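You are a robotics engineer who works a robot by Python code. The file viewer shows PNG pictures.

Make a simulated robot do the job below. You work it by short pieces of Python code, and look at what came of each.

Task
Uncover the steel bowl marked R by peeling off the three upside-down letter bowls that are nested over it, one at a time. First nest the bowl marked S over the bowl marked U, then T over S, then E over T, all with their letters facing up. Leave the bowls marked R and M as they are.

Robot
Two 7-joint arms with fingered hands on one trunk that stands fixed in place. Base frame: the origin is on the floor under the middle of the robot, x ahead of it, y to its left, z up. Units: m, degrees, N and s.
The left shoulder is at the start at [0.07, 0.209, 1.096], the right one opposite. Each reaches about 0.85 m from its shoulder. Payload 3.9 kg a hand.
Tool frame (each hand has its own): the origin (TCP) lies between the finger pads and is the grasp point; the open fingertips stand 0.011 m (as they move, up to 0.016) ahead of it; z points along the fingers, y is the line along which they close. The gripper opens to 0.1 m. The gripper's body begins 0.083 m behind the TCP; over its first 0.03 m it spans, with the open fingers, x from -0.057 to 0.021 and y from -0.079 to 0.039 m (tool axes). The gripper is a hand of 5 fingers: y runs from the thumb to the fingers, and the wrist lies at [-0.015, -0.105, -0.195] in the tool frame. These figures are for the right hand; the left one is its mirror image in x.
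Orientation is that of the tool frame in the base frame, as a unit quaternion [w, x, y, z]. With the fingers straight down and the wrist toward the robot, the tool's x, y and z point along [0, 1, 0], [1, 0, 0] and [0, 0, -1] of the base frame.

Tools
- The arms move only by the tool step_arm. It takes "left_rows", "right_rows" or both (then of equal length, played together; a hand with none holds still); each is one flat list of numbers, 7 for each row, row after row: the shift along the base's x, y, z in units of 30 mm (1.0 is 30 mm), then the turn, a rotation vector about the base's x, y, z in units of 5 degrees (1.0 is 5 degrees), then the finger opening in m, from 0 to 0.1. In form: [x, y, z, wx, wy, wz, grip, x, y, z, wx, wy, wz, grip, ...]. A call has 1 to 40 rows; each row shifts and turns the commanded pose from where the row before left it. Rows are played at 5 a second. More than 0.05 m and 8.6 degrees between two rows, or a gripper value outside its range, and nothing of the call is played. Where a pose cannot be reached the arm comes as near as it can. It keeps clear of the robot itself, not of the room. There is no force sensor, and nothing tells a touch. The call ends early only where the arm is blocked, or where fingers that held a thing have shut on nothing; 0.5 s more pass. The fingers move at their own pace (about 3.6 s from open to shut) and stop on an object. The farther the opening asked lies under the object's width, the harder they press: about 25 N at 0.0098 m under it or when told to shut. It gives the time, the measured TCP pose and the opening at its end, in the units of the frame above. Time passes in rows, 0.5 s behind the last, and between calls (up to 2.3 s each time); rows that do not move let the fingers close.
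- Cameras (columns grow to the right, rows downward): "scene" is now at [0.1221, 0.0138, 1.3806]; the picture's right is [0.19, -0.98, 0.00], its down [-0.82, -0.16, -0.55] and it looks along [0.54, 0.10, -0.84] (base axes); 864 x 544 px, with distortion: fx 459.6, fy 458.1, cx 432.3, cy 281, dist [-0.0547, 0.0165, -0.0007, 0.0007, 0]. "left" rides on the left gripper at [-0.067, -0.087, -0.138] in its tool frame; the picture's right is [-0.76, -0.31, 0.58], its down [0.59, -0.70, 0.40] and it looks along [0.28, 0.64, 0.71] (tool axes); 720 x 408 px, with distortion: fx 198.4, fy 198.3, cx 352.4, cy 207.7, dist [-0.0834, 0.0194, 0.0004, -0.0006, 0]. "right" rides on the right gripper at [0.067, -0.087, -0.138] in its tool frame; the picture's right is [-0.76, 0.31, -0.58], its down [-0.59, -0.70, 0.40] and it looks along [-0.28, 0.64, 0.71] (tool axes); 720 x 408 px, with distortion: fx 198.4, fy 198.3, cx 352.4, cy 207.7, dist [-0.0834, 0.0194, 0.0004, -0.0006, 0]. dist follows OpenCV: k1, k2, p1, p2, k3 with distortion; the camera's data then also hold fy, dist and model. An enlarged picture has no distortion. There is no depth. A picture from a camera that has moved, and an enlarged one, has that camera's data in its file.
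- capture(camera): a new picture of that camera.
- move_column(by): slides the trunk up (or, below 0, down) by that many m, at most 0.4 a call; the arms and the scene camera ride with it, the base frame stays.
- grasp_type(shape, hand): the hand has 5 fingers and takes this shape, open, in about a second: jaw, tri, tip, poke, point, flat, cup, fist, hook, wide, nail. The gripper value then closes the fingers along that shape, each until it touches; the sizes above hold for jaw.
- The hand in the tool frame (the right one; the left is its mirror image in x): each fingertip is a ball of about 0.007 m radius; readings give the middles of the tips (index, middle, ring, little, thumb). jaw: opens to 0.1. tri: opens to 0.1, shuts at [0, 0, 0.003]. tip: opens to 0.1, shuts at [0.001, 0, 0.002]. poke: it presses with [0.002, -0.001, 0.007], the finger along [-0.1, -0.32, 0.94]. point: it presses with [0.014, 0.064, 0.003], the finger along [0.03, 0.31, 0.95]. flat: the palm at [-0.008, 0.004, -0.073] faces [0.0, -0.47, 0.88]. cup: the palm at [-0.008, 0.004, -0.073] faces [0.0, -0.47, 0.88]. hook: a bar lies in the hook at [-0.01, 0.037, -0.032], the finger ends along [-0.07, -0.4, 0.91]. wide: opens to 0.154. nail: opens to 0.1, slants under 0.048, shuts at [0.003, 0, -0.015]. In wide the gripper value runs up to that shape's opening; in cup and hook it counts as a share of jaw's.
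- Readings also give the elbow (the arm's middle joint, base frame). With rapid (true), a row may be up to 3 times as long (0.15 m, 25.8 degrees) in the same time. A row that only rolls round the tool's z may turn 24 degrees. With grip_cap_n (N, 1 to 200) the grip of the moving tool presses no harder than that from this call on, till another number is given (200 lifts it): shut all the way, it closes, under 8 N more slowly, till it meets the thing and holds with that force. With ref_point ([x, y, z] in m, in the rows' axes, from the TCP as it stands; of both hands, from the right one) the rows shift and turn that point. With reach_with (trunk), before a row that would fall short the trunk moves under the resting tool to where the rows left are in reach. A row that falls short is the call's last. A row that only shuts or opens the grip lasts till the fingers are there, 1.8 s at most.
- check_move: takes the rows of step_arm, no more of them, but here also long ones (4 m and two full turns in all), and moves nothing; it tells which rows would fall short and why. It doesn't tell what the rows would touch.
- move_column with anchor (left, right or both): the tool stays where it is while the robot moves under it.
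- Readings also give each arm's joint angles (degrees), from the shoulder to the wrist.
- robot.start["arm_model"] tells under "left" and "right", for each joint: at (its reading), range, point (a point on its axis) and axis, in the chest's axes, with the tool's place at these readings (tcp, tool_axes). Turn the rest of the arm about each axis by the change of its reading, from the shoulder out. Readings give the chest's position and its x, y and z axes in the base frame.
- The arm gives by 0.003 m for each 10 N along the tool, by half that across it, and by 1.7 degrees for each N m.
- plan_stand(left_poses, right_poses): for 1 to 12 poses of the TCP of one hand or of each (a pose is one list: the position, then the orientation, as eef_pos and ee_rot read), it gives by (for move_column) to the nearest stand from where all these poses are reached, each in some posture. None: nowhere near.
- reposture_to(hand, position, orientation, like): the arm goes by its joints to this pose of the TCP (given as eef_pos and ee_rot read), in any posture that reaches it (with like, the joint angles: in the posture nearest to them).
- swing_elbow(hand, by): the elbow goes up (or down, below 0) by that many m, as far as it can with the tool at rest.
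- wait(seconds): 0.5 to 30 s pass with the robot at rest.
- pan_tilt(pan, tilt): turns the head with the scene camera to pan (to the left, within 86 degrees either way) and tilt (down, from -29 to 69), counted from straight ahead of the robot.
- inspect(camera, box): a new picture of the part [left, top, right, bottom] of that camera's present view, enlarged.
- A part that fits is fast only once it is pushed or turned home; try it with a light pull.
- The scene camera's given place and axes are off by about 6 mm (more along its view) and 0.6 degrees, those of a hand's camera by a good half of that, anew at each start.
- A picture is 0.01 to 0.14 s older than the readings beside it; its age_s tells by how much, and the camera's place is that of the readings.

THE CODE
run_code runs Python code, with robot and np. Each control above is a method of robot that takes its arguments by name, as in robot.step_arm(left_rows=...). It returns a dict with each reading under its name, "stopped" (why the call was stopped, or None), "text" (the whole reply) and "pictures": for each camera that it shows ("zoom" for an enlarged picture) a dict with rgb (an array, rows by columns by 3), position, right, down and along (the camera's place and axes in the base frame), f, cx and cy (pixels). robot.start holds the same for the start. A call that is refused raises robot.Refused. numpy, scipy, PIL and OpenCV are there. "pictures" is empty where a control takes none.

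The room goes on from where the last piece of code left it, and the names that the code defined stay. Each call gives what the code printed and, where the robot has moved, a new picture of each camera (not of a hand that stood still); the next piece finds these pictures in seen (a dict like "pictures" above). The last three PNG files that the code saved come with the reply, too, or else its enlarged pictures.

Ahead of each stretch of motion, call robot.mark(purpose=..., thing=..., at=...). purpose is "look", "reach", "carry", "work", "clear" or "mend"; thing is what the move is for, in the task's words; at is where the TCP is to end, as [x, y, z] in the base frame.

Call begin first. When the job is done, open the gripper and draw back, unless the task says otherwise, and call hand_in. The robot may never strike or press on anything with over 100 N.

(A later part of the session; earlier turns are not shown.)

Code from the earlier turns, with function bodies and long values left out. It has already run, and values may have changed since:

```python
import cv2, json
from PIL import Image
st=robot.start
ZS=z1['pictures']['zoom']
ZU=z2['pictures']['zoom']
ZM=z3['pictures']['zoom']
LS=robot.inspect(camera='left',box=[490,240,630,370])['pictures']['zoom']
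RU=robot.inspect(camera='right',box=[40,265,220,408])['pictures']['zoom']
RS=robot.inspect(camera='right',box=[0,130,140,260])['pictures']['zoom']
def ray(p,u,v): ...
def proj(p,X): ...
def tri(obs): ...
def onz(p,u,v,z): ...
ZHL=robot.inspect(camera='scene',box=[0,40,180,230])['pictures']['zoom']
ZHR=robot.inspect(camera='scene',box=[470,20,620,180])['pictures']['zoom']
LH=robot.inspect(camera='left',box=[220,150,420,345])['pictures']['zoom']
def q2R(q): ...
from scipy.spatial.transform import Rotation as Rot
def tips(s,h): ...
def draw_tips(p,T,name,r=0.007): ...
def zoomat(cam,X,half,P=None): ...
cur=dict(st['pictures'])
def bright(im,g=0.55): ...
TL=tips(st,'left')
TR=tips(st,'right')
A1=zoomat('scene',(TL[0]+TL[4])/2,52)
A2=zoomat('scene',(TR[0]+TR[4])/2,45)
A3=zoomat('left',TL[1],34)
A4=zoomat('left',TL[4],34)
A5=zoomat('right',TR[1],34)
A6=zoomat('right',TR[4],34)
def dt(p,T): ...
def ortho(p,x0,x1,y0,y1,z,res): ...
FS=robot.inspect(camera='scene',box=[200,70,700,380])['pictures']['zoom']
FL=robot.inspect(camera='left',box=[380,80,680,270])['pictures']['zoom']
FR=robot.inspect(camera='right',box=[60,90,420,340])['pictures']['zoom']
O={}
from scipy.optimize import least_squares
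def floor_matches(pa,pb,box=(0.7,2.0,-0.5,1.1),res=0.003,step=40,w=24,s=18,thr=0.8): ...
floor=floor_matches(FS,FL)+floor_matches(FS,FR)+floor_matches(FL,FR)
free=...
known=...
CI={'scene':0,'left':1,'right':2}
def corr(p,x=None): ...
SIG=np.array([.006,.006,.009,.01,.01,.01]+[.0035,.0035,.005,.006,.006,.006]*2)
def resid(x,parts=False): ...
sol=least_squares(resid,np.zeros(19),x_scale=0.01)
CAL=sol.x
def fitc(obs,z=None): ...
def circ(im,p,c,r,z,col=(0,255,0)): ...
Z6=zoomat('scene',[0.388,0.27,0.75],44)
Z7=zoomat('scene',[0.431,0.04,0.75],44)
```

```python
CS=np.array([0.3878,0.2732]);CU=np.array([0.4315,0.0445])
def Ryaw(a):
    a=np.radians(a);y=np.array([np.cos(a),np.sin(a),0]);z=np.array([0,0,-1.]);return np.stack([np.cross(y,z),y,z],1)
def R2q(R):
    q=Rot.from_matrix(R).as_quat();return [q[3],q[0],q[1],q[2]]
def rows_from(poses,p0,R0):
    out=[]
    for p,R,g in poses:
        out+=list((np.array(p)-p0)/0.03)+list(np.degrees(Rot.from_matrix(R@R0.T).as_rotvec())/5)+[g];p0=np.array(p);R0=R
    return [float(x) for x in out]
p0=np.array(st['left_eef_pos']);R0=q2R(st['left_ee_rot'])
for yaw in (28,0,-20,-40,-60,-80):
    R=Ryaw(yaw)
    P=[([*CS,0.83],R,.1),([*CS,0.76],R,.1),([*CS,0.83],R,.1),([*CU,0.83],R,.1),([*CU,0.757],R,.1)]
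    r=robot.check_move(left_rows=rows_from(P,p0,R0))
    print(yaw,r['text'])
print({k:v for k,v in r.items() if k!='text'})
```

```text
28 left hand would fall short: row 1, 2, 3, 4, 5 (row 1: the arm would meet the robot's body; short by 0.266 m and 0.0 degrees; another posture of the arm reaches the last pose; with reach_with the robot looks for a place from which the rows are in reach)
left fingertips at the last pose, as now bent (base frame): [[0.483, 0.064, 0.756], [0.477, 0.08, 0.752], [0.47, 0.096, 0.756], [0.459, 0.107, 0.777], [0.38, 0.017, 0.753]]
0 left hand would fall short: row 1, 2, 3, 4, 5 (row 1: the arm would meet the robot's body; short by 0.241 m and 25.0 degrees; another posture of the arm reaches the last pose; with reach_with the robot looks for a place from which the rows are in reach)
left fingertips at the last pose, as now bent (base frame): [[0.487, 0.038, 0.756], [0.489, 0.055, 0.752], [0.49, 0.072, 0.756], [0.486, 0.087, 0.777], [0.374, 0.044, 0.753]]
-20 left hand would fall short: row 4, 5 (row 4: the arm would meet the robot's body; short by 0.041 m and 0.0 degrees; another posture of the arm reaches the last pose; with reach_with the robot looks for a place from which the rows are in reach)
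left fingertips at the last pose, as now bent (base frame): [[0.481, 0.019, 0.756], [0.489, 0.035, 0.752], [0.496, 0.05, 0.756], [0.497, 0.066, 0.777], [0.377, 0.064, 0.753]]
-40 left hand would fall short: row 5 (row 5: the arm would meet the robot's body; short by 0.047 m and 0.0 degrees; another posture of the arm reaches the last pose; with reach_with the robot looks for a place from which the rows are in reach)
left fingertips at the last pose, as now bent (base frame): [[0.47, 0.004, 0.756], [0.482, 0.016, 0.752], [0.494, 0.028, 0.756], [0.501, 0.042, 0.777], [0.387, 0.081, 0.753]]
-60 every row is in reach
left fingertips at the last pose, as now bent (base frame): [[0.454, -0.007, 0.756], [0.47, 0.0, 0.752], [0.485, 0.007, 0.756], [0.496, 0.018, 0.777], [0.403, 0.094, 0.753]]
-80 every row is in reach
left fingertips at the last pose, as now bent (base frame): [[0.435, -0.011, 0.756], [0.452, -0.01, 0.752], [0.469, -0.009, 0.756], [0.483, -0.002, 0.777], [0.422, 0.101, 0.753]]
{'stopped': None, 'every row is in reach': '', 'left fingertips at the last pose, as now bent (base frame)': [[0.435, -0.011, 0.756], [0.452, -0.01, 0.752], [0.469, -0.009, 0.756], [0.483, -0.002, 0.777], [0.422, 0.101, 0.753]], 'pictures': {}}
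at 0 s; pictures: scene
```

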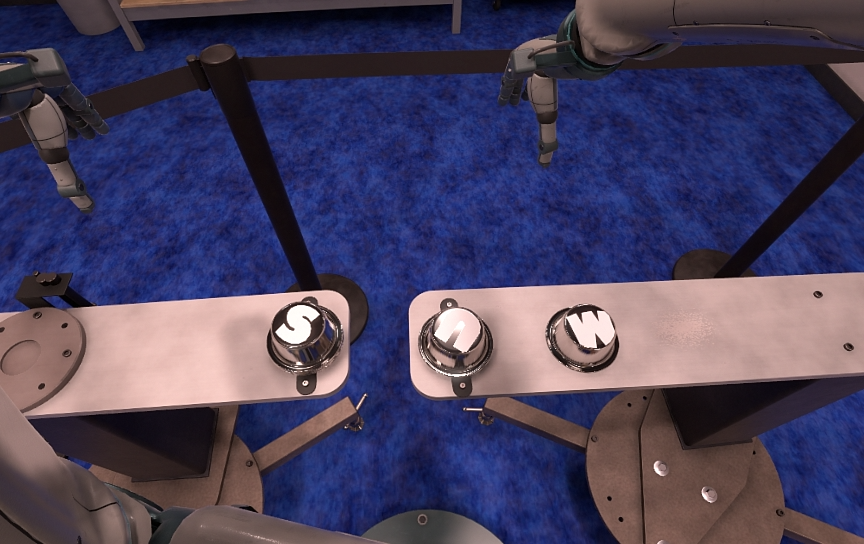

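```python
AM=st['arm_model']['left'];CH=np.array(st['chest position'])
def fk(q):
    R=np.eye(3);t=np.zeros(3);pts=[]
    for i in range(7):
        pt=np.array(AM['point'][i]);ax=np.array(AM['axis'][i]);pts.append(R@pt+t+CH)
        Ri=Rot.from_rotvec(ax*np.radians(q[i]-AM['at'][i])).as_matrix()
        t=R@(pt-Ri@pt)+t;R=R@Ri
    return R@np.array(AM['tcp'])+t+CH,R@np.array(AM['tool_axes']).T,pts
def ik(q,p,R):
    lo,hi=np.array(AM['range']).T;q0=np.array(q)
    def f(x):
        a,b,_=fk(x);return np.r_[(a-p)*1000,np.degrees(Rot.from_matrix(b@R.T).as_rotvec())*5,(x-q0)*0.1]
    return least_squares(f,np.clip(q0,lo+1e-3,hi-1e-3),bounds=(lo,hi)).x
def bez(P,t):
    P=[np.array(p,float) for p in P]
    while len(P)>1: P=[(1-t)*a+t*b for a,b in zip(P,P[1:])]
    return P[0]
def ease(t): return 0.5-0.5*np.cos(np.pi*t)
def approach(yaw,n=20,zend=0.815):
    y0=np.degrees(np.arctan2(R0[1,1],R0[0,1]));out=[]
    for i in range(1,n+1):
        s=ease(i/n)
        out.append((bez([p0,p0+[0,-0.04,-0.07],[*CS,zend+0.08],[*CS,zend]],s),Ryaw(y0+(yaw-y0)*s),0.1))
    return out
for yaw in (-65,-75,-85):
    R=Ryaw(yaw);P=approach(yaw,22)+[([*CS,0.76],R,.1),([*CS,0.83],R,.1),([*CU,0.84],R,.1),([*CU,0.755],R,.1),([*CU,0.83],R,.1),([*CS,0.83],R,.1),([*CS,0.752],R,.1)]
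    print(yaw,robot.check_move(left_rows=rows_from(P,p0,R0))['text'].split('\n')[0])
    q=np.array(AM['at'])
    for i,(p,R_,g) in enumerate(P):
        q=ik(q,np.array(p),R_)
        if i%5==4 or i>20: print(i,np.round(q),fk(q)[2][3])
```

```text
-65 every row is in reach
4 [170. -16. -49. 128.  74. -44. -60.] [0.1377 0.151  1.3711]
9 [170.  -6. -42. 134.  86. -48. -96.] [0.1428 0.1963 1.3755]
14 [ 159.    6.  -33.  133.   87.  -51. -126.] [0.1928 0.2545 1.3536]
19 [ 148.   11.  -27.  126.   83.  -55. -137.] [0.2413 0.2768 1.3186]
21 [ 147.   11.  -27.  125.   82.  -56. -138.] [0.246  0.2783 1.3144]
22 [ 137.   17.  -23.  121.   87.  -51. -148.] [0.2763 0.3024 1.2753]
23 [ 149.    9.  -28.  126.   81.  -58. -135.] [0.2383 0.2687 1.3232]
24 [ 150.   -7.    8.  125.   99.  -36. -127.] [0.2355 0.167  1.3293]
25 [ 134.  -11.    6.  120.  118.  -39. -147.] [0.2931 0.1512 1.2706]
26 [ 149.  -11.    7.  125.  105.  -40. -129.] [0.2395 0.1477 1.3221]
27 [ 147.    5.  -29.  126.   87.  -62. -136.] [0.2486 0.2491 1.3196]
28 [ 133.   12.  -25.  121.   94.  -57. -149.] [0.2934 0.2795 1.2651]
-75 every row is in reach
4 [170. -16. -50. 128.  75. -45. -62.] [0.1377 0.1533 1.3716]
9 [169.  -5. -43. 133.  84. -50. -97.] [0.1436 0.2055 1.3756]
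14 [ 158.    7.  -32.  130.   82.  -55. -126.] [0.1974 0.2618 1.3499]
19 [ 146.   12.  -26.  122.   76.  -59. -137.] [0.2471 0.279  1.3133]
21 [ 145.   12.  -26.  121.   75.  -59. -137.] [0.2518 0.2801 1.309 ]
22 [ 135.   16.  -22.  118.   78.  -54. -146.] [0.281  0.3012 1.2704]
23 [ 147.   10.  -27.  122.   74.  -61. -135.] [0.2439 0.2724 1.3179]
24 [ 148.   -7.    7.  122.   89.  -42. -124.] [0.244  0.1707 1.3237]
25 [ 132.   -7.    7.  116.  102.  -38. -143.] [0.3008 0.1721 1.2661]
26 [ 147.   -9.    7.  121.   93.  -43. -127.] [0.2497 0.1616 1.3175]
27 [ 146.    8.  -28.  122.   78.  -64. -136.] [0.2494 0.2616 1.3163]
28 [ 133.   14.  -23.  117.   83.  -57. -148.] [0.2919 0.2898 1.2624]
-85 every row is in reach
4 [170. -15. -50. 128.  75. -46. -63.] [0.1377 0.1556 1.3721]
9 [169.  -3. -43. 131.  82. -53. -99.] [0.1447 0.2142 1.3753]
14 [ 157.    9.  -32.  127.   77.  -58. -126.] [0.2029 0.2673 1.3459]
19 [ 145.   12.  -25.  119.   70.  -63. -136.] [0.2536 0.2791 1.3078]
21 [ 143.   12.  -24.  118.   69.  -64. -137.] [0.2584 0.2795 1.3034]
22 [ 134.   16.  -21.  114.   71.  -58. -145.] [0.2869 0.2973 1.2652]
23 [ 146.   10.  -25.  118.   69.  -65. -135.] [0.2504 0.2733 1.3123]
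24 [ 146.   -7.    7.  118.   81.  -48. -122.] [0.2521 0.1703 1.3172]
25 [ 131.   -6.    6.  112.   88.  -41. -138.] [0.3056 0.177  1.2603]
26 [ 145.   -7.    6.  117.   83.  -47. -124.] [0.2585 0.1681 1.3114]
27 [ 145.    9.  -26.  118.   70.  -66. -136.] [0.2526 0.2688 1.3118]
28 [ 132.   15.  -21.  113.   73.  -59. -146.] [0.2936 0.2934 1.2583]
at 0 s; pictures: scene
```

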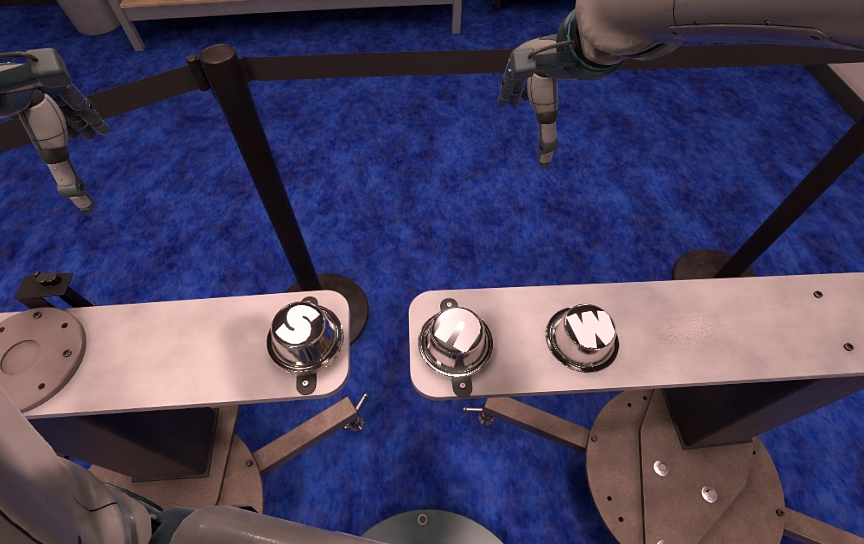

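```python
YAW=-80;RG=Ryaw(YAW);OFF=-0.0015*RG[:2,0]
GS=CS+OFF
cmd={'p':p0.copy(),'R':R0.copy()}
def show(r):
    for k in ('stopped','time_s','left_eef_pos','left_ee_rot','left_opening','left_fingertips','left_joint angles','left_elbow','chest position'): print(k,r.get(k))
    print('rot err',np.degrees(Rot.from_matrix(q2R(r['left_ee_rot'])@cmd['R'].T).as_rotvec()),'pos err',np.array(r['left_eef_pos'])-cmd['p'])
def go(P,**kw):
    global last
    last=robot.step_arm(left_rows=rows_from(P,cmd['p'],cmd['R']),**kw)
    cmd['p']=np.array(P[-1][0],float);cmd['R']=P[-1][1];show(last);return last
y0=np.degrees(np.arctan2(R0[1,1],R0[0,1]));P=[]
for i in range(1,23):
    s=ease(i/22);P.append((bez([p0,p0+[0,-0.05,-0.06],[*GS,0.89],[*GS,0.815]],s),Ryaw(y0+(YAW-y0)*s),0.1))
c=robot.check_move(left_rows=rows_from(P,p0,R0))['text'];print(c)
if c.startswith('every row'):
    robot.mark(purpose='reach',thing='bowl marked S',at=[*map(float,GS),0.763])
    r=go(P);print(r['text'])
```

```text
every row is in reach
left fingertips at the last pose, as now bent (base frame): [[0.39, 0.217, 0.814], [0.407, 0.218, 0.81], [0.424, 0.22, 0.814], [0.438, 0.226, 0.835], [0.376, 0.329, 0.811]]
stopped None
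time_s 4.7
left_eef_pos [0.3868, 0.271, 0.8134]
left_ee_rot [0.002, 0.996, 0.088, 0.0]
left_opening 0.0999
left_fingertips [[-0.0055, 0.0546, -0.0003], [0.0105, 0.0574, 0.0038], [0.0273, 0.0582, 0.0003], [0.0431, 0.0538, -0.0211], [-0.0004, -0.0584, 0.0035]]
left_joint angles [140.5, 4.7, -28.1, 120.3, 82.2, -68.5, -140.0]
left_elbow [0.2718, 0.2447, 1.3002]
chest position [-0.0004, -0.0001, 1.0951]
rot err [-0.2283 -0.02    0.0983] pos err [ 0.0005 -0.0019 -0.0016]
time_s: 4.7
left_eef_pos: [0.3868, 0.271, 0.8134]
left_ee_rot: [0.002, 0.996, 0.088, 0.0]
left_opening: 0.0999
left_shape: jaw
left_fingertips: [[-0.0055, 0.0546, -0.0003], [0.0105, 0.0574, 0.0038], [0.0273, 0.0582, 0.0003], [0.0431, 0.0538, -0.0211], [-0.0004, -0.0584, 0.0035]]
left_joint angles: [140.5, 4.7, -28.1, 120.3, 82.2, -68.5, -140.0]
left_elbow: [0.2718, 0.2447, 1.3002]
right_eef_pos: [0.5994, 0.0014, 1.0146]
right_ee_rot: [0.001, 0.513, 0.858, -0.001]
right_opening: 0.0999
right_shape: jaw
right_fingertips: [[0.0056, 0.0551, -0.0003], [-0.0103, 0.0572, 0.0043], [-0.0283, 0.0561, 0.0004], [-0.0433, 0.0536, -0.0207], [-0.0002, -0.0586, 0.0033]]
right_joint angles: [153.1, -2.9, 20.9, 91.4, 6.3, -29.9, -1.9]
right_elbow: [0.2258, -0.1851, 1.3386]
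left joints allow a turn about the tool's z of: [200.0, -60.0]
trunk travel left (down, up): [-0.737, 0.103]
chest position: [-0.0004, -0.0001, 1.0951]
chest axes: [[1.0, 0.0, -0.0001], [0.0, 1.0, -0.0001], [0.0001, 0.0001, 1.0]]
head pan, tilt: [10.9, 56.8]
at 5 s; pictures: scene, left
```

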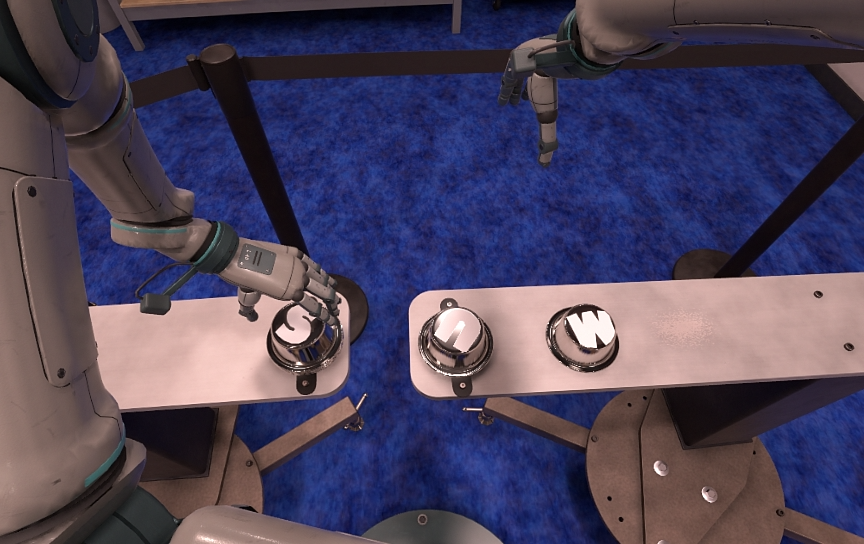

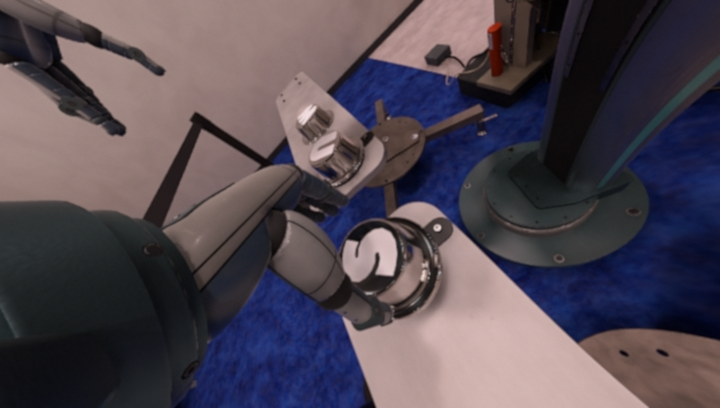

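```python
def Z(cam,X,half):
    p=zoomat(cam,X,half,P=cur[cam]);p['cam']=cam;return p
def upd():
    for c in ('scene','left'):
        r=robot.capture(camera=c);cur[c]=r['pictures'][c];cur[c]['cam']=c
    return r
r=upd();print(r['text'])
B1=Z('left',[*CS,0.765],62);B2=Z('left',[*CU,0.755],42);B3=Z('scene',[*CS,0.79],65)
def bowl(im,p,c,top,col=(0,255,0)):
    circ(im,p,c,0.0398,top-0.003,col);circ(im,p,c,0.0585,top-0.044,col)
for p,n in ((B1,'a'),(B2,'b'),(B3,'c')):
    im=bright(p['rgb'],0.7).copy();bowl(im,p,CS,0.786);bowl(im,p,CU,0.7764);Image.fromarray(im).save(n+'.png')
print(B1['position'])
```

```text
taken
[0.3036 0.3449 0.9509]
at 5 s; pictures: a.png, b.png, c.png
```

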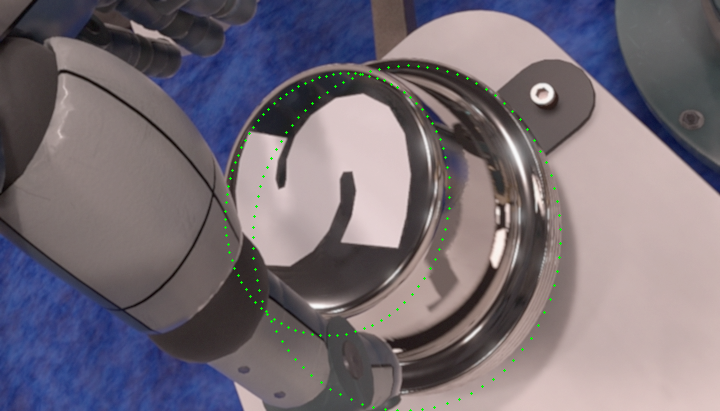

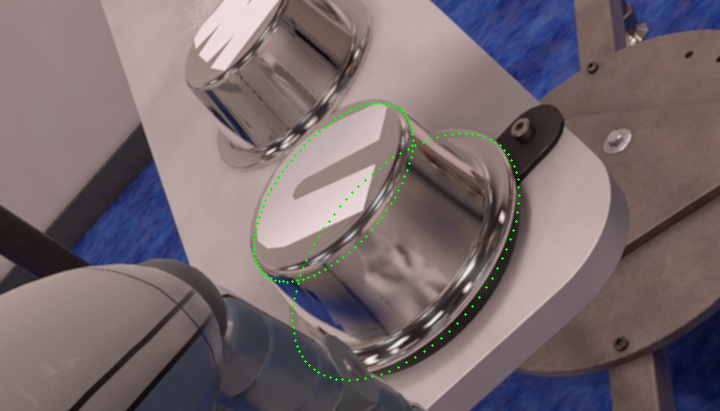

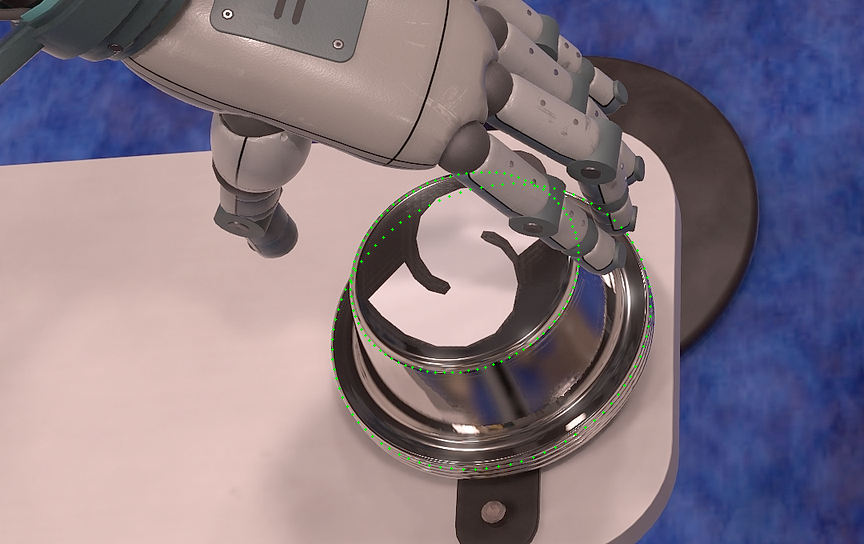

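```python
add=dict(s3=(B1,399,247),s4=(B1,341,242),s1=(B1,249,131),s2=(B1,287,138),sb1=(B1,542,93),u1=(B2,386,104),u2=(B2,379,141),u3=(B2,376,166),ub2=(B2,520,128))
for n,o in add.items():
    X,_=tri([(corr(p),u,v) for p,u,v in free[n]]);print(n,proj(corr(o[0]),X)[0]-o[1:])
    free[n].append(o)
sol=least_squares(resid,CAL,x_scale=0.01);CAL=sol.x
print(CAL[:18].reshape(3,6),CAL[18],resid(CAL,True))
PT={}
for n,o in free.items():
    PT[n],e=tri([(corr(p),u,v) for p,u,v in o]);print(n,PT[n],e)
print((PT['sb1']+PT['sb2'])/2,(PT['ub1']+PT['ub2'])/2)
print('U flange',fitc([(ZU,265,285),(ZU,606,285),(ZU,440,441),(ZU,310,174),(ZU,315,392),(ZU,560,392),(RU,190,252),(RU,542,130),(RU,440,52),(RU,285,331)]))
print('S flange',fitc([(ZS,260,282),(ZS,560,141),(ZS,300,380),(LS,186,140),(LS,515,215),(LS,295,63),(LS,405,311),(RS,300,107)]))
print('S top',fitc([(ZS,280,222),(ZS,527,185),(ZS,425,96),(ZS,385,313),(RS,283,150),(RS,45,61),(RS,60,254)]))
print('cam pred from last reading',np.array(last['left_eef_pos'])+q2R(last['left_ee_rot'])@(R0.T@(st['pictures']['left']['position']-p0)))
Image.fromarray(bright(B1['rgb'],0.7)).resize((1440,822),Image.LANCZOS).save('a.png');Image.fromarray(bright(B2['rgb'],0.7)).resize((1440,822),Image.LANCZOS).save('b.png')
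```

```text
s3 [ 2.9836 14.0335]
s4 [ 4.7638 13.4621]
s1 [1.8498 9.1577]
s2 [2.4151 8.5853]
sb1 [7.1535 9.0222]
u1 [-20.9078 109.6226]
u2 [-0.8487 25.4384]
u3 [  5.9873 -23.6479]
ub2 [4.3814 1.7354]
[[-0.0195  0.0105  0.0009  0.0142  0.0108 -0.0025]
 [-0.0025  0.0074 -0.0019  0.0266  0.0056 -0.0087]
 [-0.0074 -0.0042 -0.0149  0.0016  0.0304  0.0007]] 0.008194434042317204 [np.float64(0.37323531817194844), np.float64(4.790838726264818), np.float64(1.1677216207885852)]
s1 [0.4082 0.2486 0.7915] [0.0006, 0.0004, 0.001, 0.001]
s2 [0.3941 0.2573 0.7914] [0.0008, 0.0002, 0.0014, 0.0012]
s3 [0.3686 0.302  0.7908] [0.0002, 0.0003, 0.0004]
s4 [0.3846 0.2952 0.7908] [0.0003, 0.0004, 0.0004]
sb1 [0.3232 0.2537 0.7347] [0.0008, 0.0008, 0.0013]
sb2 [0.4535 0.2955 0.7347] [0.0005, 0.0005]
u1 [0.4009 0.0752 0.8004] [0.003, 0.0123, 0.0143]
u2 [0.4014 0.0602 0.7862] [0.0002, 0.0006, 0.0005]
u3 [0.4031 0.0512 0.7768] [0.0017, 0.0067, 0.0077]
ub1 [0.4925 0.0684 0.7398] [0.0004, 0.0004]
ub2 [0.3633 0.0272 0.7361] [0.0009, 0.0022, 0.0029]
tl1 [0.3509 0.4074 1.0744] [0.0002, 0.0002]
tl2 [0.3477 0.4145 1.0986] [0.0002, 0.0002]
tl3 [0.3444 0.4136 1.0889] [0.0001, 0.0001]
tr1 [ 0.5282 -0.015   1.0422] [0.0, 0.0]
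tr2 [ 0.5326 -0.0216  1.0661] [0.0002, 0.0002]
tr3 [ 0.5297 -0.024   1.0566] [0.0001, 0.0001]
[0.3884 0.2746 0.7347] [0.4279 0.0478 0.7379]
U flange (array([0.4271, 0.0478, 0.0577, 0.7426]), np.float64(0.0007589468128556612))
S flange (array([0.3884, 0.2739, 0.0579, 0.7457]), np.float64(0.0011156028038158128))
S top (array([0.3864, 0.2737, 0.039 , 0.7906]), np.float64(0.000514079028315545))
cam pred from last reading [0.3062 0.3465 0.9513]
at 5 s; pictures: a.png, b.png
```

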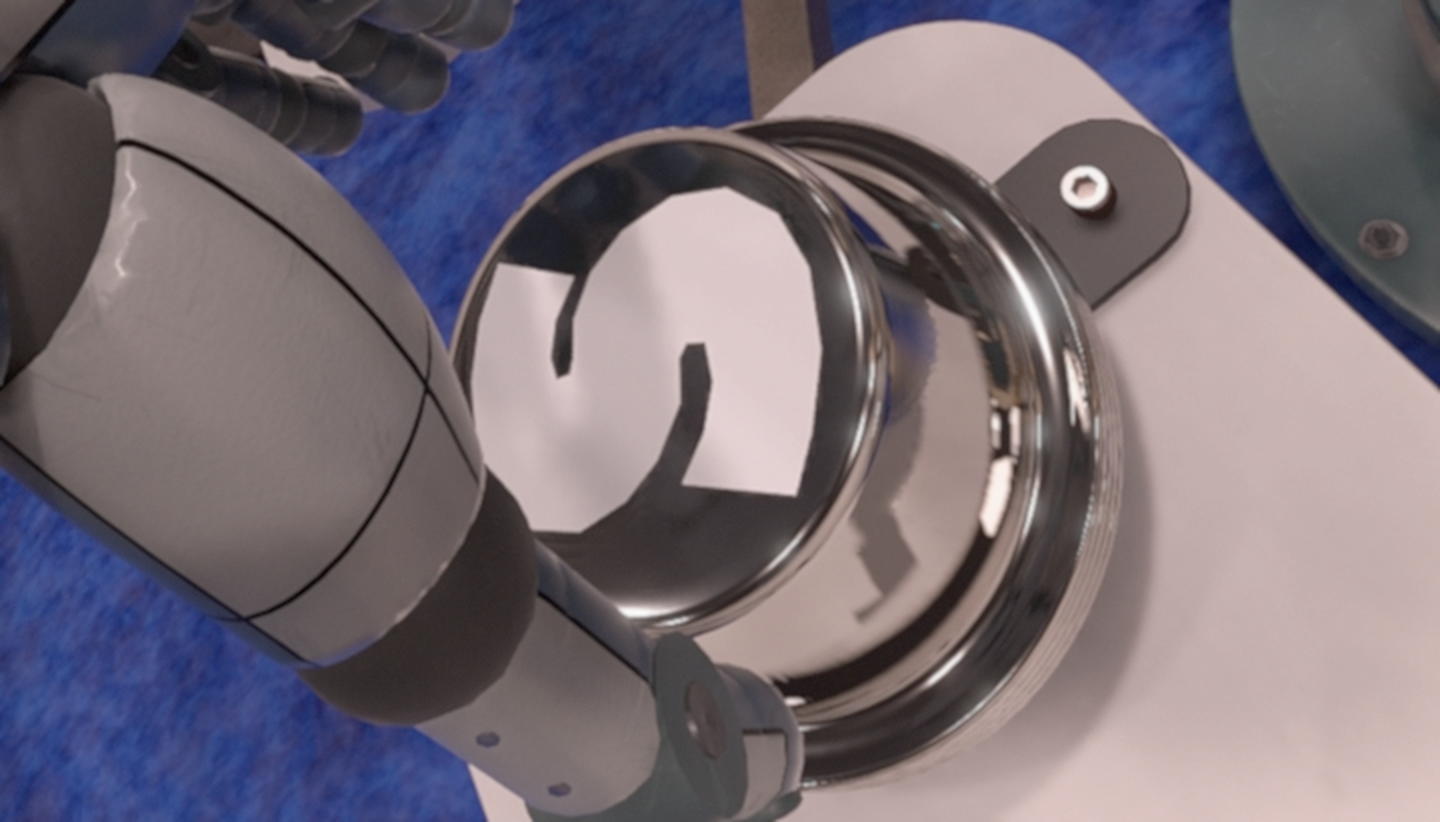

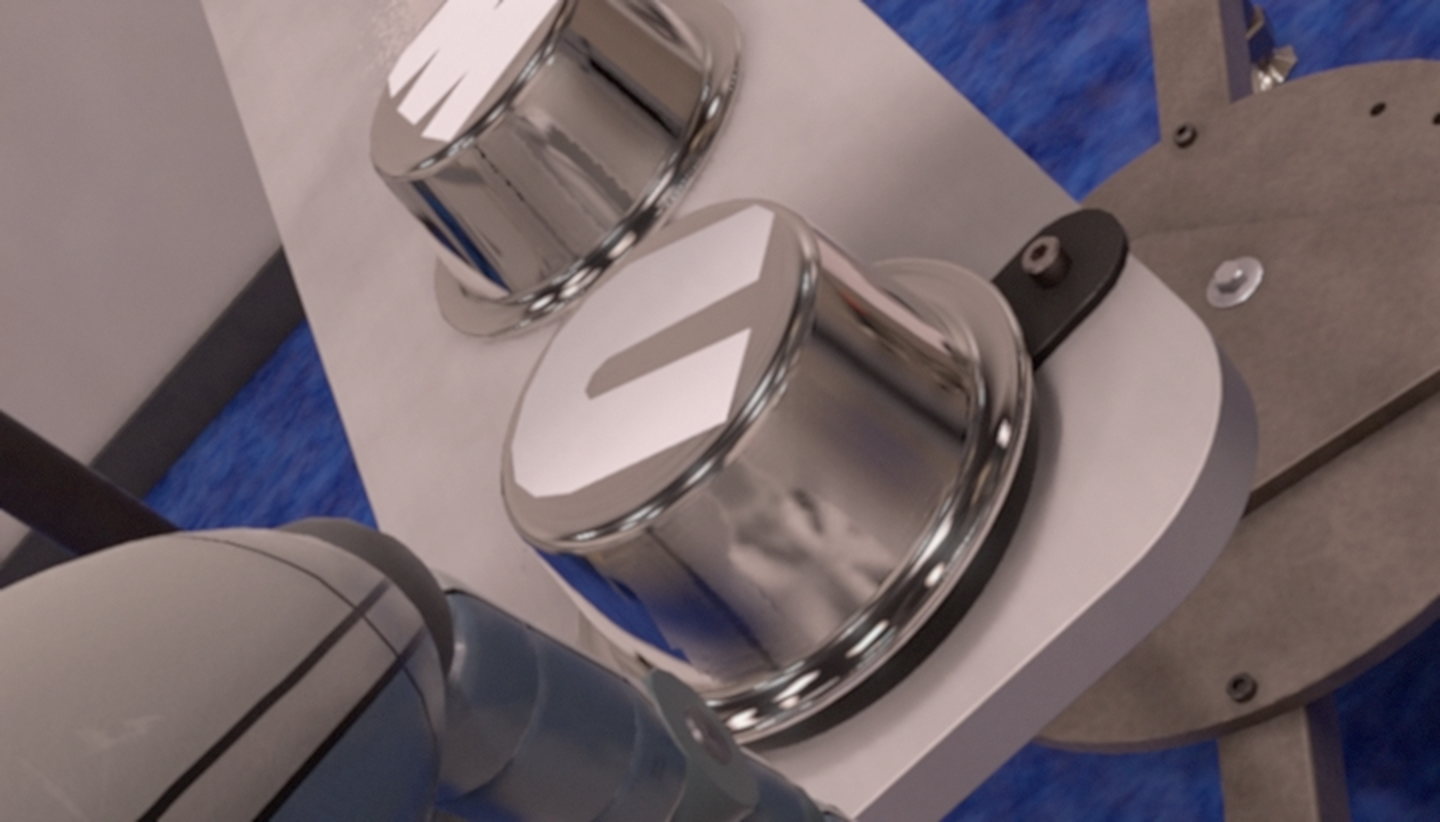

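```python
free['u1'][-1]=(B2,363,211);free['u2'][-1]=(B2,375.5,164);free['u3'][-1]=(B2,379.5,140)
sol=least_squares(resid,np.zeros(19),x_scale=0.01);CAL=sol.x
print(CAL[:18].reshape(3,6),CAL[18],resid(CAL,True))
for n,o in free.items():
    PT[n],e=tri([(corr(p),u,v) for p,u,v in o]);print(n,PT[n],e)
print((PT['sb1']+PT['sb2'])/2,(PT['ub1']+PT['ub2'])/2)
print('U flange',fitc([(ZU,265,285),(ZU,606,285),(ZU,440,441),(ZU,310,174),(ZU,315,392),(ZU,560,392),(RU,190,252),(RU,542,130),(RU,440,52),(RU,285,331)]))
print('S flange',fitc([(ZS,260,282),(ZS,560,141),(ZS,300,380),(LS,186,140),(LS,515,215),(LS,295,63),(LS,405,311),(RS,300,107)]))
print('S top',fitc([(ZS,280,222),(ZS,527,185),(ZS,425,96),(ZS,385,313),(RS,283,150),(RS,45,61),(RS,60,254)]))
def camR(p): return np.stack([p['right'],p['down'],p['along']],1)
L0=st['pictures']['left'];CT=R0.T@(L0['position']-p0);CR=R0.T@camR(L0);print(CT,CR)
def tcp(p):
    R=camR(p)@CR.T;return p['position']-R@CT,R
for p in (seen['left'] if 'left' in seen else B1,cur['left'],B1,B2,robot.capture(camera='left')['pictures']['left']):
    a,b=tcp(p);print(p['position'],a,a-cmd['p'],np.degrees(Rot.from_matrix(b@RG.T).as_rotvec()))
print(cur['scene']['position'],camR(cur['scene']))
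```

```text
[[-0.0037 -0.0013  0.0014 -0.0043 -0.0065 -0.0125]
 [ 0.0009 -0.0017 -0.0051  0.0031 -0.0014 -0.0014]
 [ 0.0023 -0.0011 -0.0013  0.0056  0.0018 -0.0054]] 0.0009818246153398616 [np.float64(0.11533990866701233), np.float64(0.3060647330793368), np.float64(0.3780753302708491)]
s1 [0.4087 0.2444 0.7875] [0.0004, 0.0003, 0.0004, 0.0003]
s2 [0.3943 0.2531 0.7874] [0.0001, 0.0001, 0.0001, 0.0001]
s3 [0.3672 0.2985 0.787 ] [0.0003, 0.0003, 0.0005]
s4 [0.3835 0.2917 0.7872] [0.0, 0.0001, 0.0001]
sb1 [0.3206 0.2496 0.7308] [0.0001, 0.0003, 0.0001]
sb2 [0.4532 0.2932 0.729 ] [0.0, 0.0]
u1 [0.4152 0.0744 0.7775] [0.0001, 0.0001, 0.0002]
u2 [0.4065 0.0554 0.7776] [0.0003, 0.0002, 0.0002]
u3 [0.403  0.0442 0.7775] [0.0001, 0.0001, 0.0001]
ub1 [0.4971 0.0655 0.7298] [0.0004, 0.0004]
ub2 [0.3655 0.0211 0.7302] [0.0002, 0.0002, 0.0004]
tl1 [0.3545 0.4051 1.0732] [0.0001, 0.0001]
tl2 [0.3518 0.4127 1.0977] [0.0001, 0.0001]
tl3 [0.3481 0.4115 1.0881] [0.0001, 0.0001]
tr1 [ 0.541  -0.0201  1.0351] [0.0001, 0.0001]
tr2 [ 0.5459 -0.0268  1.0593] [0.0001, 0.0001]
tr3 [ 0.5429 -0.0292  1.0496] [0.0, 0.0]
[0.3869 0.2714 0.7299] [0.4313 0.0433 0.73  ]
U flange (array([0.4313, 0.0434, 0.0584, 0.7343]), np.float64(0.0005755802534147883))
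S flange (array([0.3867, 0.2706, 0.0584, 0.7432]), np.float64(0.0006848692048163629))
S top (array([0.3871, 0.2716, 0.0396, 0.784 ]), np.float64(0.00026257336318386004))
[-0.0662 -0.0879 -0.1382] [[-0.7563  0.5898  0.283 ]
 [-0.3078 -0.7026  0.6416]
 [ 0.5772  0.3981  0.713 ]]
[0.3036 0.3449 0.9509] [0.3845 0.2695 0.8132] [-0.0018 -0.0035 -0.0018] [-0.2726 -0.0885  0.2079]
[0.3036 0.3449 0.9509] [0.3845 0.2695 0.8132] [-0.0018 -0.0035 -0.0018] [-0.2726 -0.0885  0.2079]
[0.3036 0.3449 0.9509] [0.3845 0.2695 0.8132] [-0.0018 -0.0035 -0.0018] [-0.2726 -0.0885  0.2079]
[0.3036 0.3449 0.9509] [0.3845 0.2695 0.8132] [-0.0018 -0.0035 -0.0018] [-0.2726 -0.0885  0.2079]
[0.3036 0.3449 0.9509] [0.3845 0.2695 0.8132] [-0.0018 -0.0035 -0.0018] [-0.2726 -0.0885  0.2079]
[0.1222 0.0139 1.3801] [[ 0.1884 -0.8218  0.5377]
 [-0.9821 -0.1577  0.1031]
 [ 0.     -0.5475 -0.8368]]
at 5 s; pictures: none, as the robot has not moved
```

```python
CS=np.array([0.3870,0.2715]);CU=np.array([0.4313,0.0433]);TOPS=0.7873;TOPU=0.7775
GS=CS+OFF
def line(p1,n,g,R=None,g0=None):
    a=cmd['p'].copy();p1=np.array(p1,float)
    return [(a+(p1-a)*ease(i/n),RG if R is None else R,g) for i in range(1,n+1)]
r=go(line([GS[0]+0.0005,GS[1]+0.0015,0.769],6,0.1))
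def pose():
    upd();a,b=tcp(cur['left']);print('cam tcp',a,'err',a-cmd['p'],np.degrees(Rot.from_matrix(b@cmd['R'].T).as_rotvec()));return a,b
pose()
```

```text
stopped None
time_s 6.1
left_eef_pos [0.3871, 0.273, 0.7674]
left_ee_rot [0.002, 0.996, 0.088, 0.0]
left_opening 0.0999
left_fingertips [[-0.0055, 0.0546, -0.0003], [0.0105, 0.0574, 0.0038], [0.0273, 0.0582, 0.0003], [0.0431, 0.0538, -0.0211], [-0.0004, -0.0584, 0.0035]]
left_joint angles [132.5, 8.1, -25.7, 116.8, 84.9, -64.7, -146.3]
left_elbow [0.297, 0.2621, 1.269]
chest position [0.0002, -0.0001, 1.0963]
rot err [-0.2283 -0.02    0.0983] pos err [ 0.0011  0.0003 -0.0016]
cam tcp [0.3859 0.2715 0.7686] err [-0.0001 -0.0012 -0.0004] [-0.2074 -0.0971  0.1289]
at 6 s; pictures: scene, left
```

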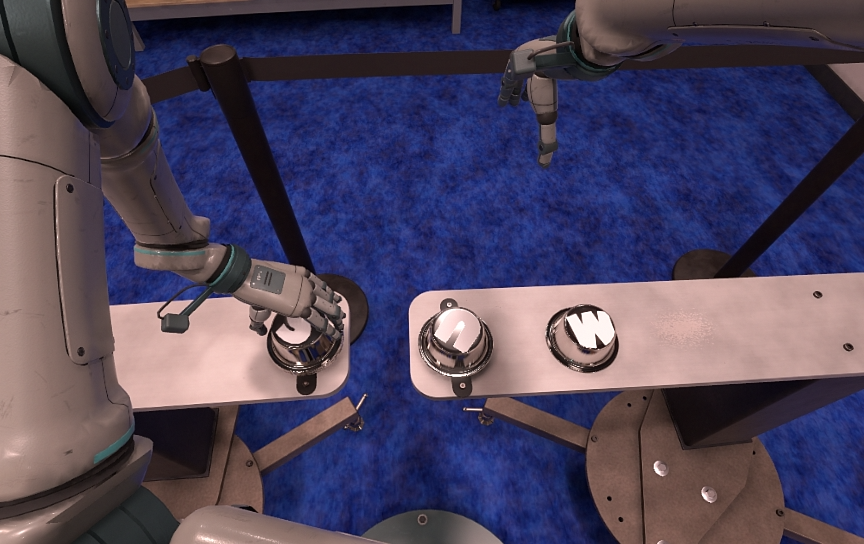

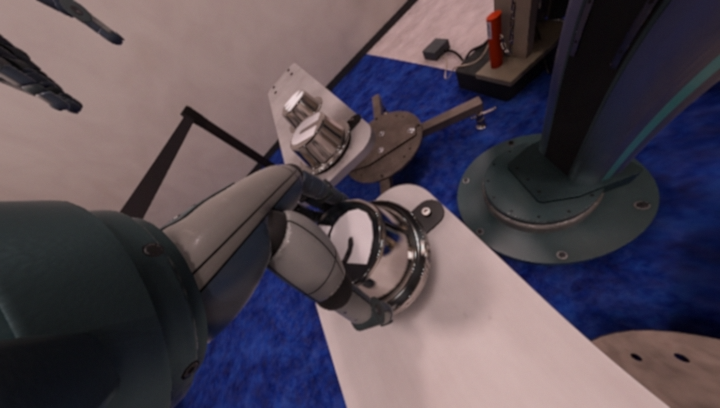

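```python
GRIP=0.066
r=go([(cmd['p'].copy(),RG,GRIP)]*2,grip_cap_n=10)
pg,Rg=pose()
C1=Z('left',[*CS,0.765],68);C2=Z('scene',[*CS,0.775],55)
Image.fromarray(bright(C1['rgb'],0.7)).resize((1440,822),Image.LANCZOS).save('a.png');Image.fromarray(bright(C2['rgb'],0.7)).save('b.png')
```

```text
stopped None
time_s 7.4
left_eef_pos [0.3856, 0.2731, 0.768]
left_ee_rot [0.001, 0.996, 0.088, 0.0]
left_opening 0.0845
left_fingertips [[-0.0068, 0.0487, 0.0018], [0.0104, 0.0481, 0.0039], [0.027, 0.0445, 0.0003], [0.0433, 0.0451, -0.0168], [-0.0003, -0.0486, 0.0029]]
left_joint angles [132.6, 8.0, -25.7, 116.9, 84.9, -64.6, -146.3]
left_elbow [0.2962, 0.2661, 1.2675]
chest position [0.0001, -0.0003, 1.0963]
rot err [-0.1142 -0.01    0.0983] pos err [-0.0004  0.0004 -0.001 ]
cam tcp [0.3866 0.2709 0.7696] err [ 0.0006 -0.0018  0.0006] [-0.0014  0.0056  0.1941]
at 7 s; pictures: scene, left, a.png, b.png
```

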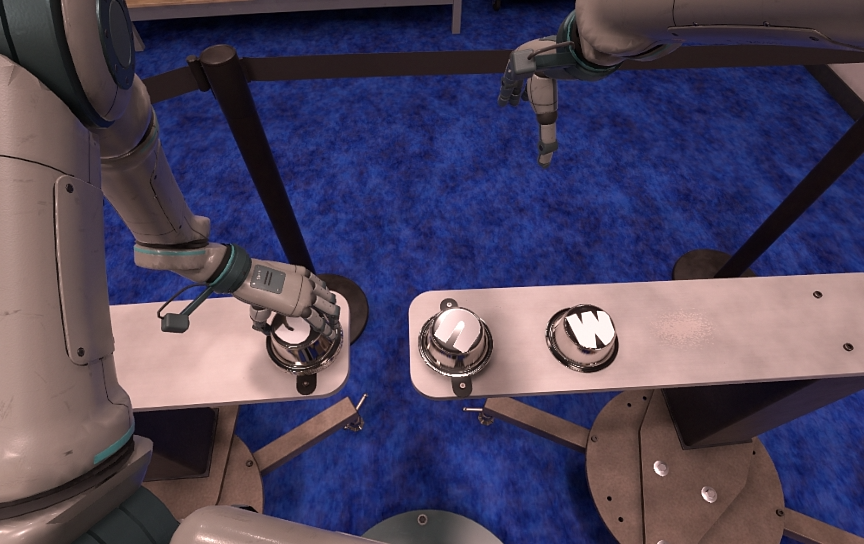

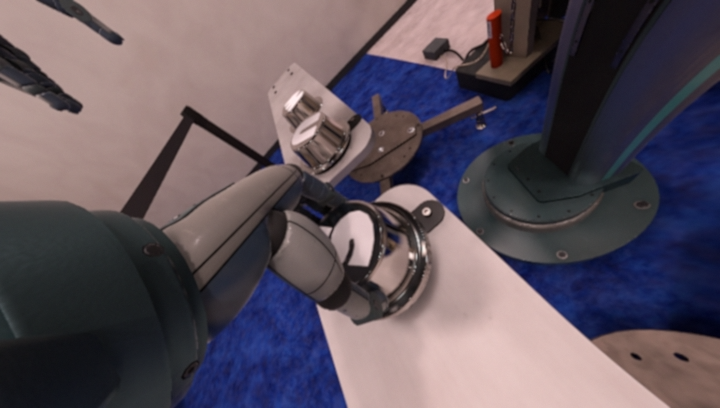

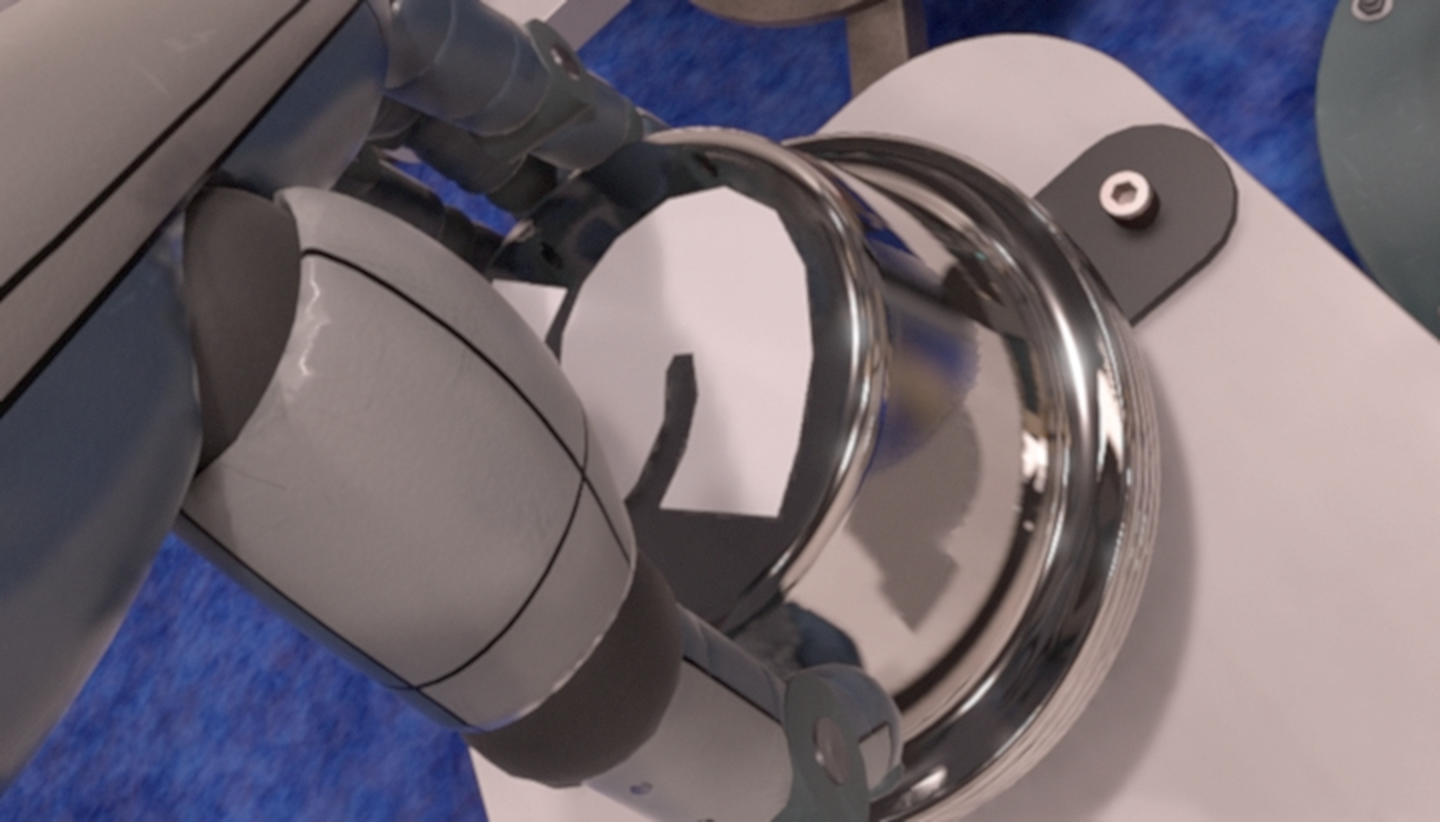

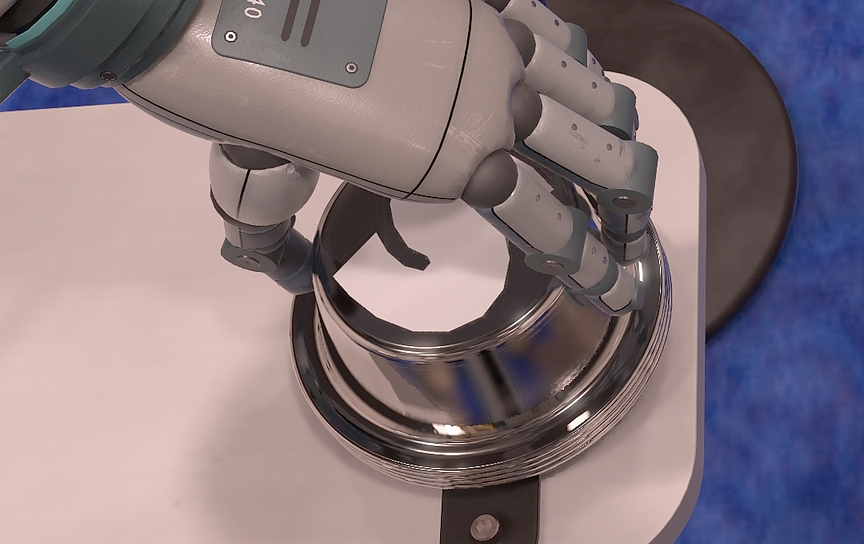

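```python
PG=cmd['p'].copy();D=CU-CS
robot.mark(purpose='carry',thing='bowl marked S',at=[float(PG[0]+D[0]),float(PG[1]+D[1]),float(PG[2]-0.0065)])
r=go(line(PG+[0,0,0.028],7,GRIP))
pose()
def look(X):
    global C1,C2
    C1=Z('left',X,72);C2=Z('scene',X,60)
    Image.fromarray(bright(C1['rgb'],0.7)).resize((1440,822),Image.LANCZOS).save('a.png');Image.fromarray(bright(C2['rgb'],0.7)).save('b.png')
G1=C1;G2=C2
look([*CS,0.775])
```

```text
stopped None
time_s 9.1
left_eef_pos [0.3861, 0.2708, 0.7954]
left_ee_rot [0.001, 0.996, 0.089, 0.001]
left_opening 0.0816
left_fingertips [[-0.0069, 0.048, 0.0019], [0.0104, 0.0481, 0.0039], [0.027, 0.0445, 0.0003], [0.0433, 0.0451, -0.0168], [-0.0009, -0.0475, 0.0026]]
left_joint angles [137.3, 5.7, -27.4, 119.0, 83.7, -67.3, -142.6]
left_elbow [0.2831, 0.2524, 1.2871]
chest position [-0.001, 0.0004, 1.0955]
rot err [-0.1042 -0.1241  0.2125] pos err [ 0.0001 -0.0019 -0.0016]
cam tcp [0.3857 0.2706 0.7966] err [-0.0003 -0.0021 -0.0004] [-0.1829 -0.1424  0.2244]
at 9 s; pictures: scene, left, a.png, b.png
```

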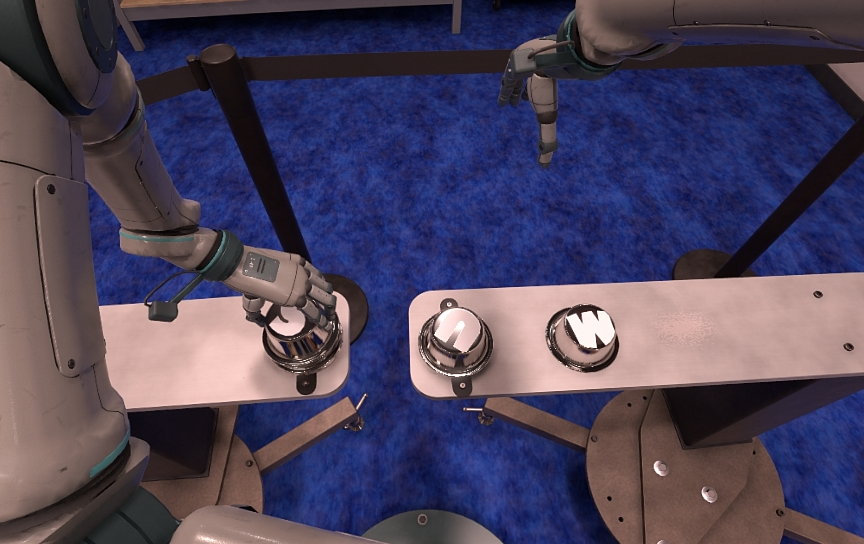

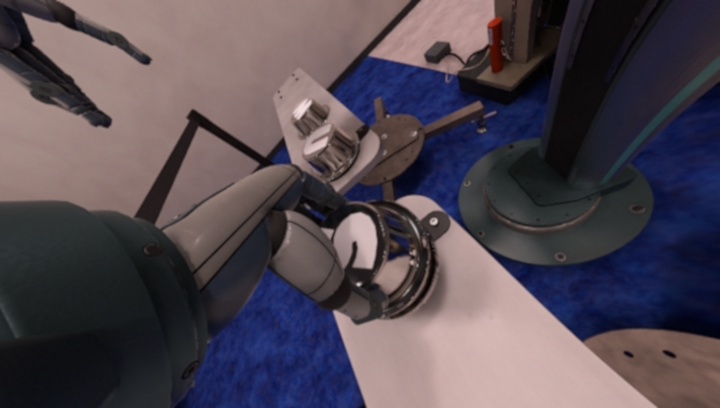

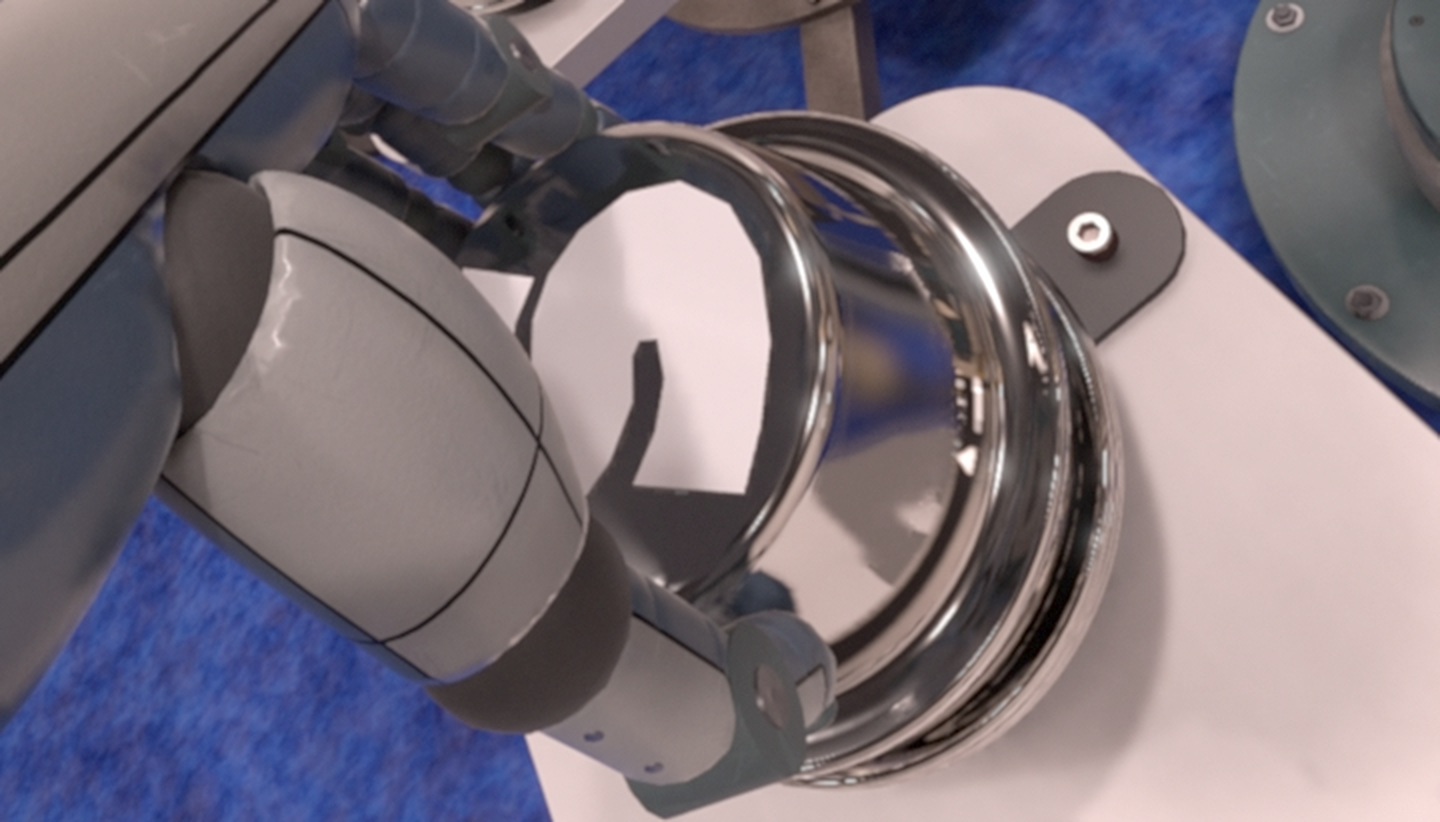

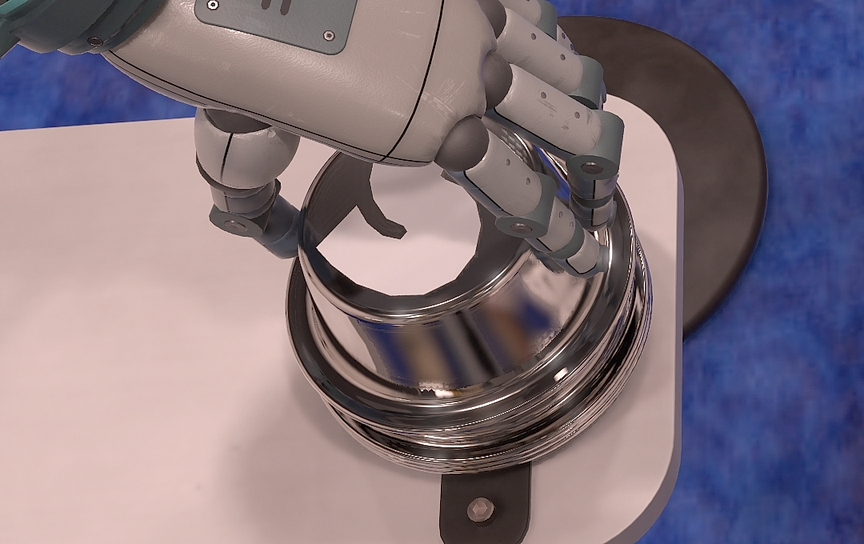

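```python
cur['right']=robot.capture(camera='right')['pictures']['right'];cur['right']['cam']='right'
def big(p,n,s=2,g=0.7): 
    im=Image.fromarray(bright(p['rgb'],g));im.resize((im.width*s,im.height*s),Image.LANCZOS).save(n+'.png')
E1=Z('scene',[CS[0]-0.04,CS[1]-0.04,0.75],25);big(E1,'a')
E2=Z('right',[CS[0]+0.035,CS[1]-0.045,0.755],34);big(E2,'b')
E3=Z('left',[CS[0]-0.045,CS[1]+0.035,0.755],34);big(E3,'c')
# shift of S in the hand camera
for a,b in (((389,258),(372,246.5)),((330.5,253.5),(317,243)),((283.5,144),(267,138.5))):
    d1=camR(G1).T@ray(G1,*a)[1];d2=camR(C1).T@ray(C1,*b)[1];print(CR@(d2-d1)*0.15)
```

```text
[-0.0014 -0.0025  0.0017]
[-0.0012 -0.0025  0.002 ]
[-0.0001 -0.0015  0.0014]
at 9 s; pictures: a.png, b.png, c.png
```

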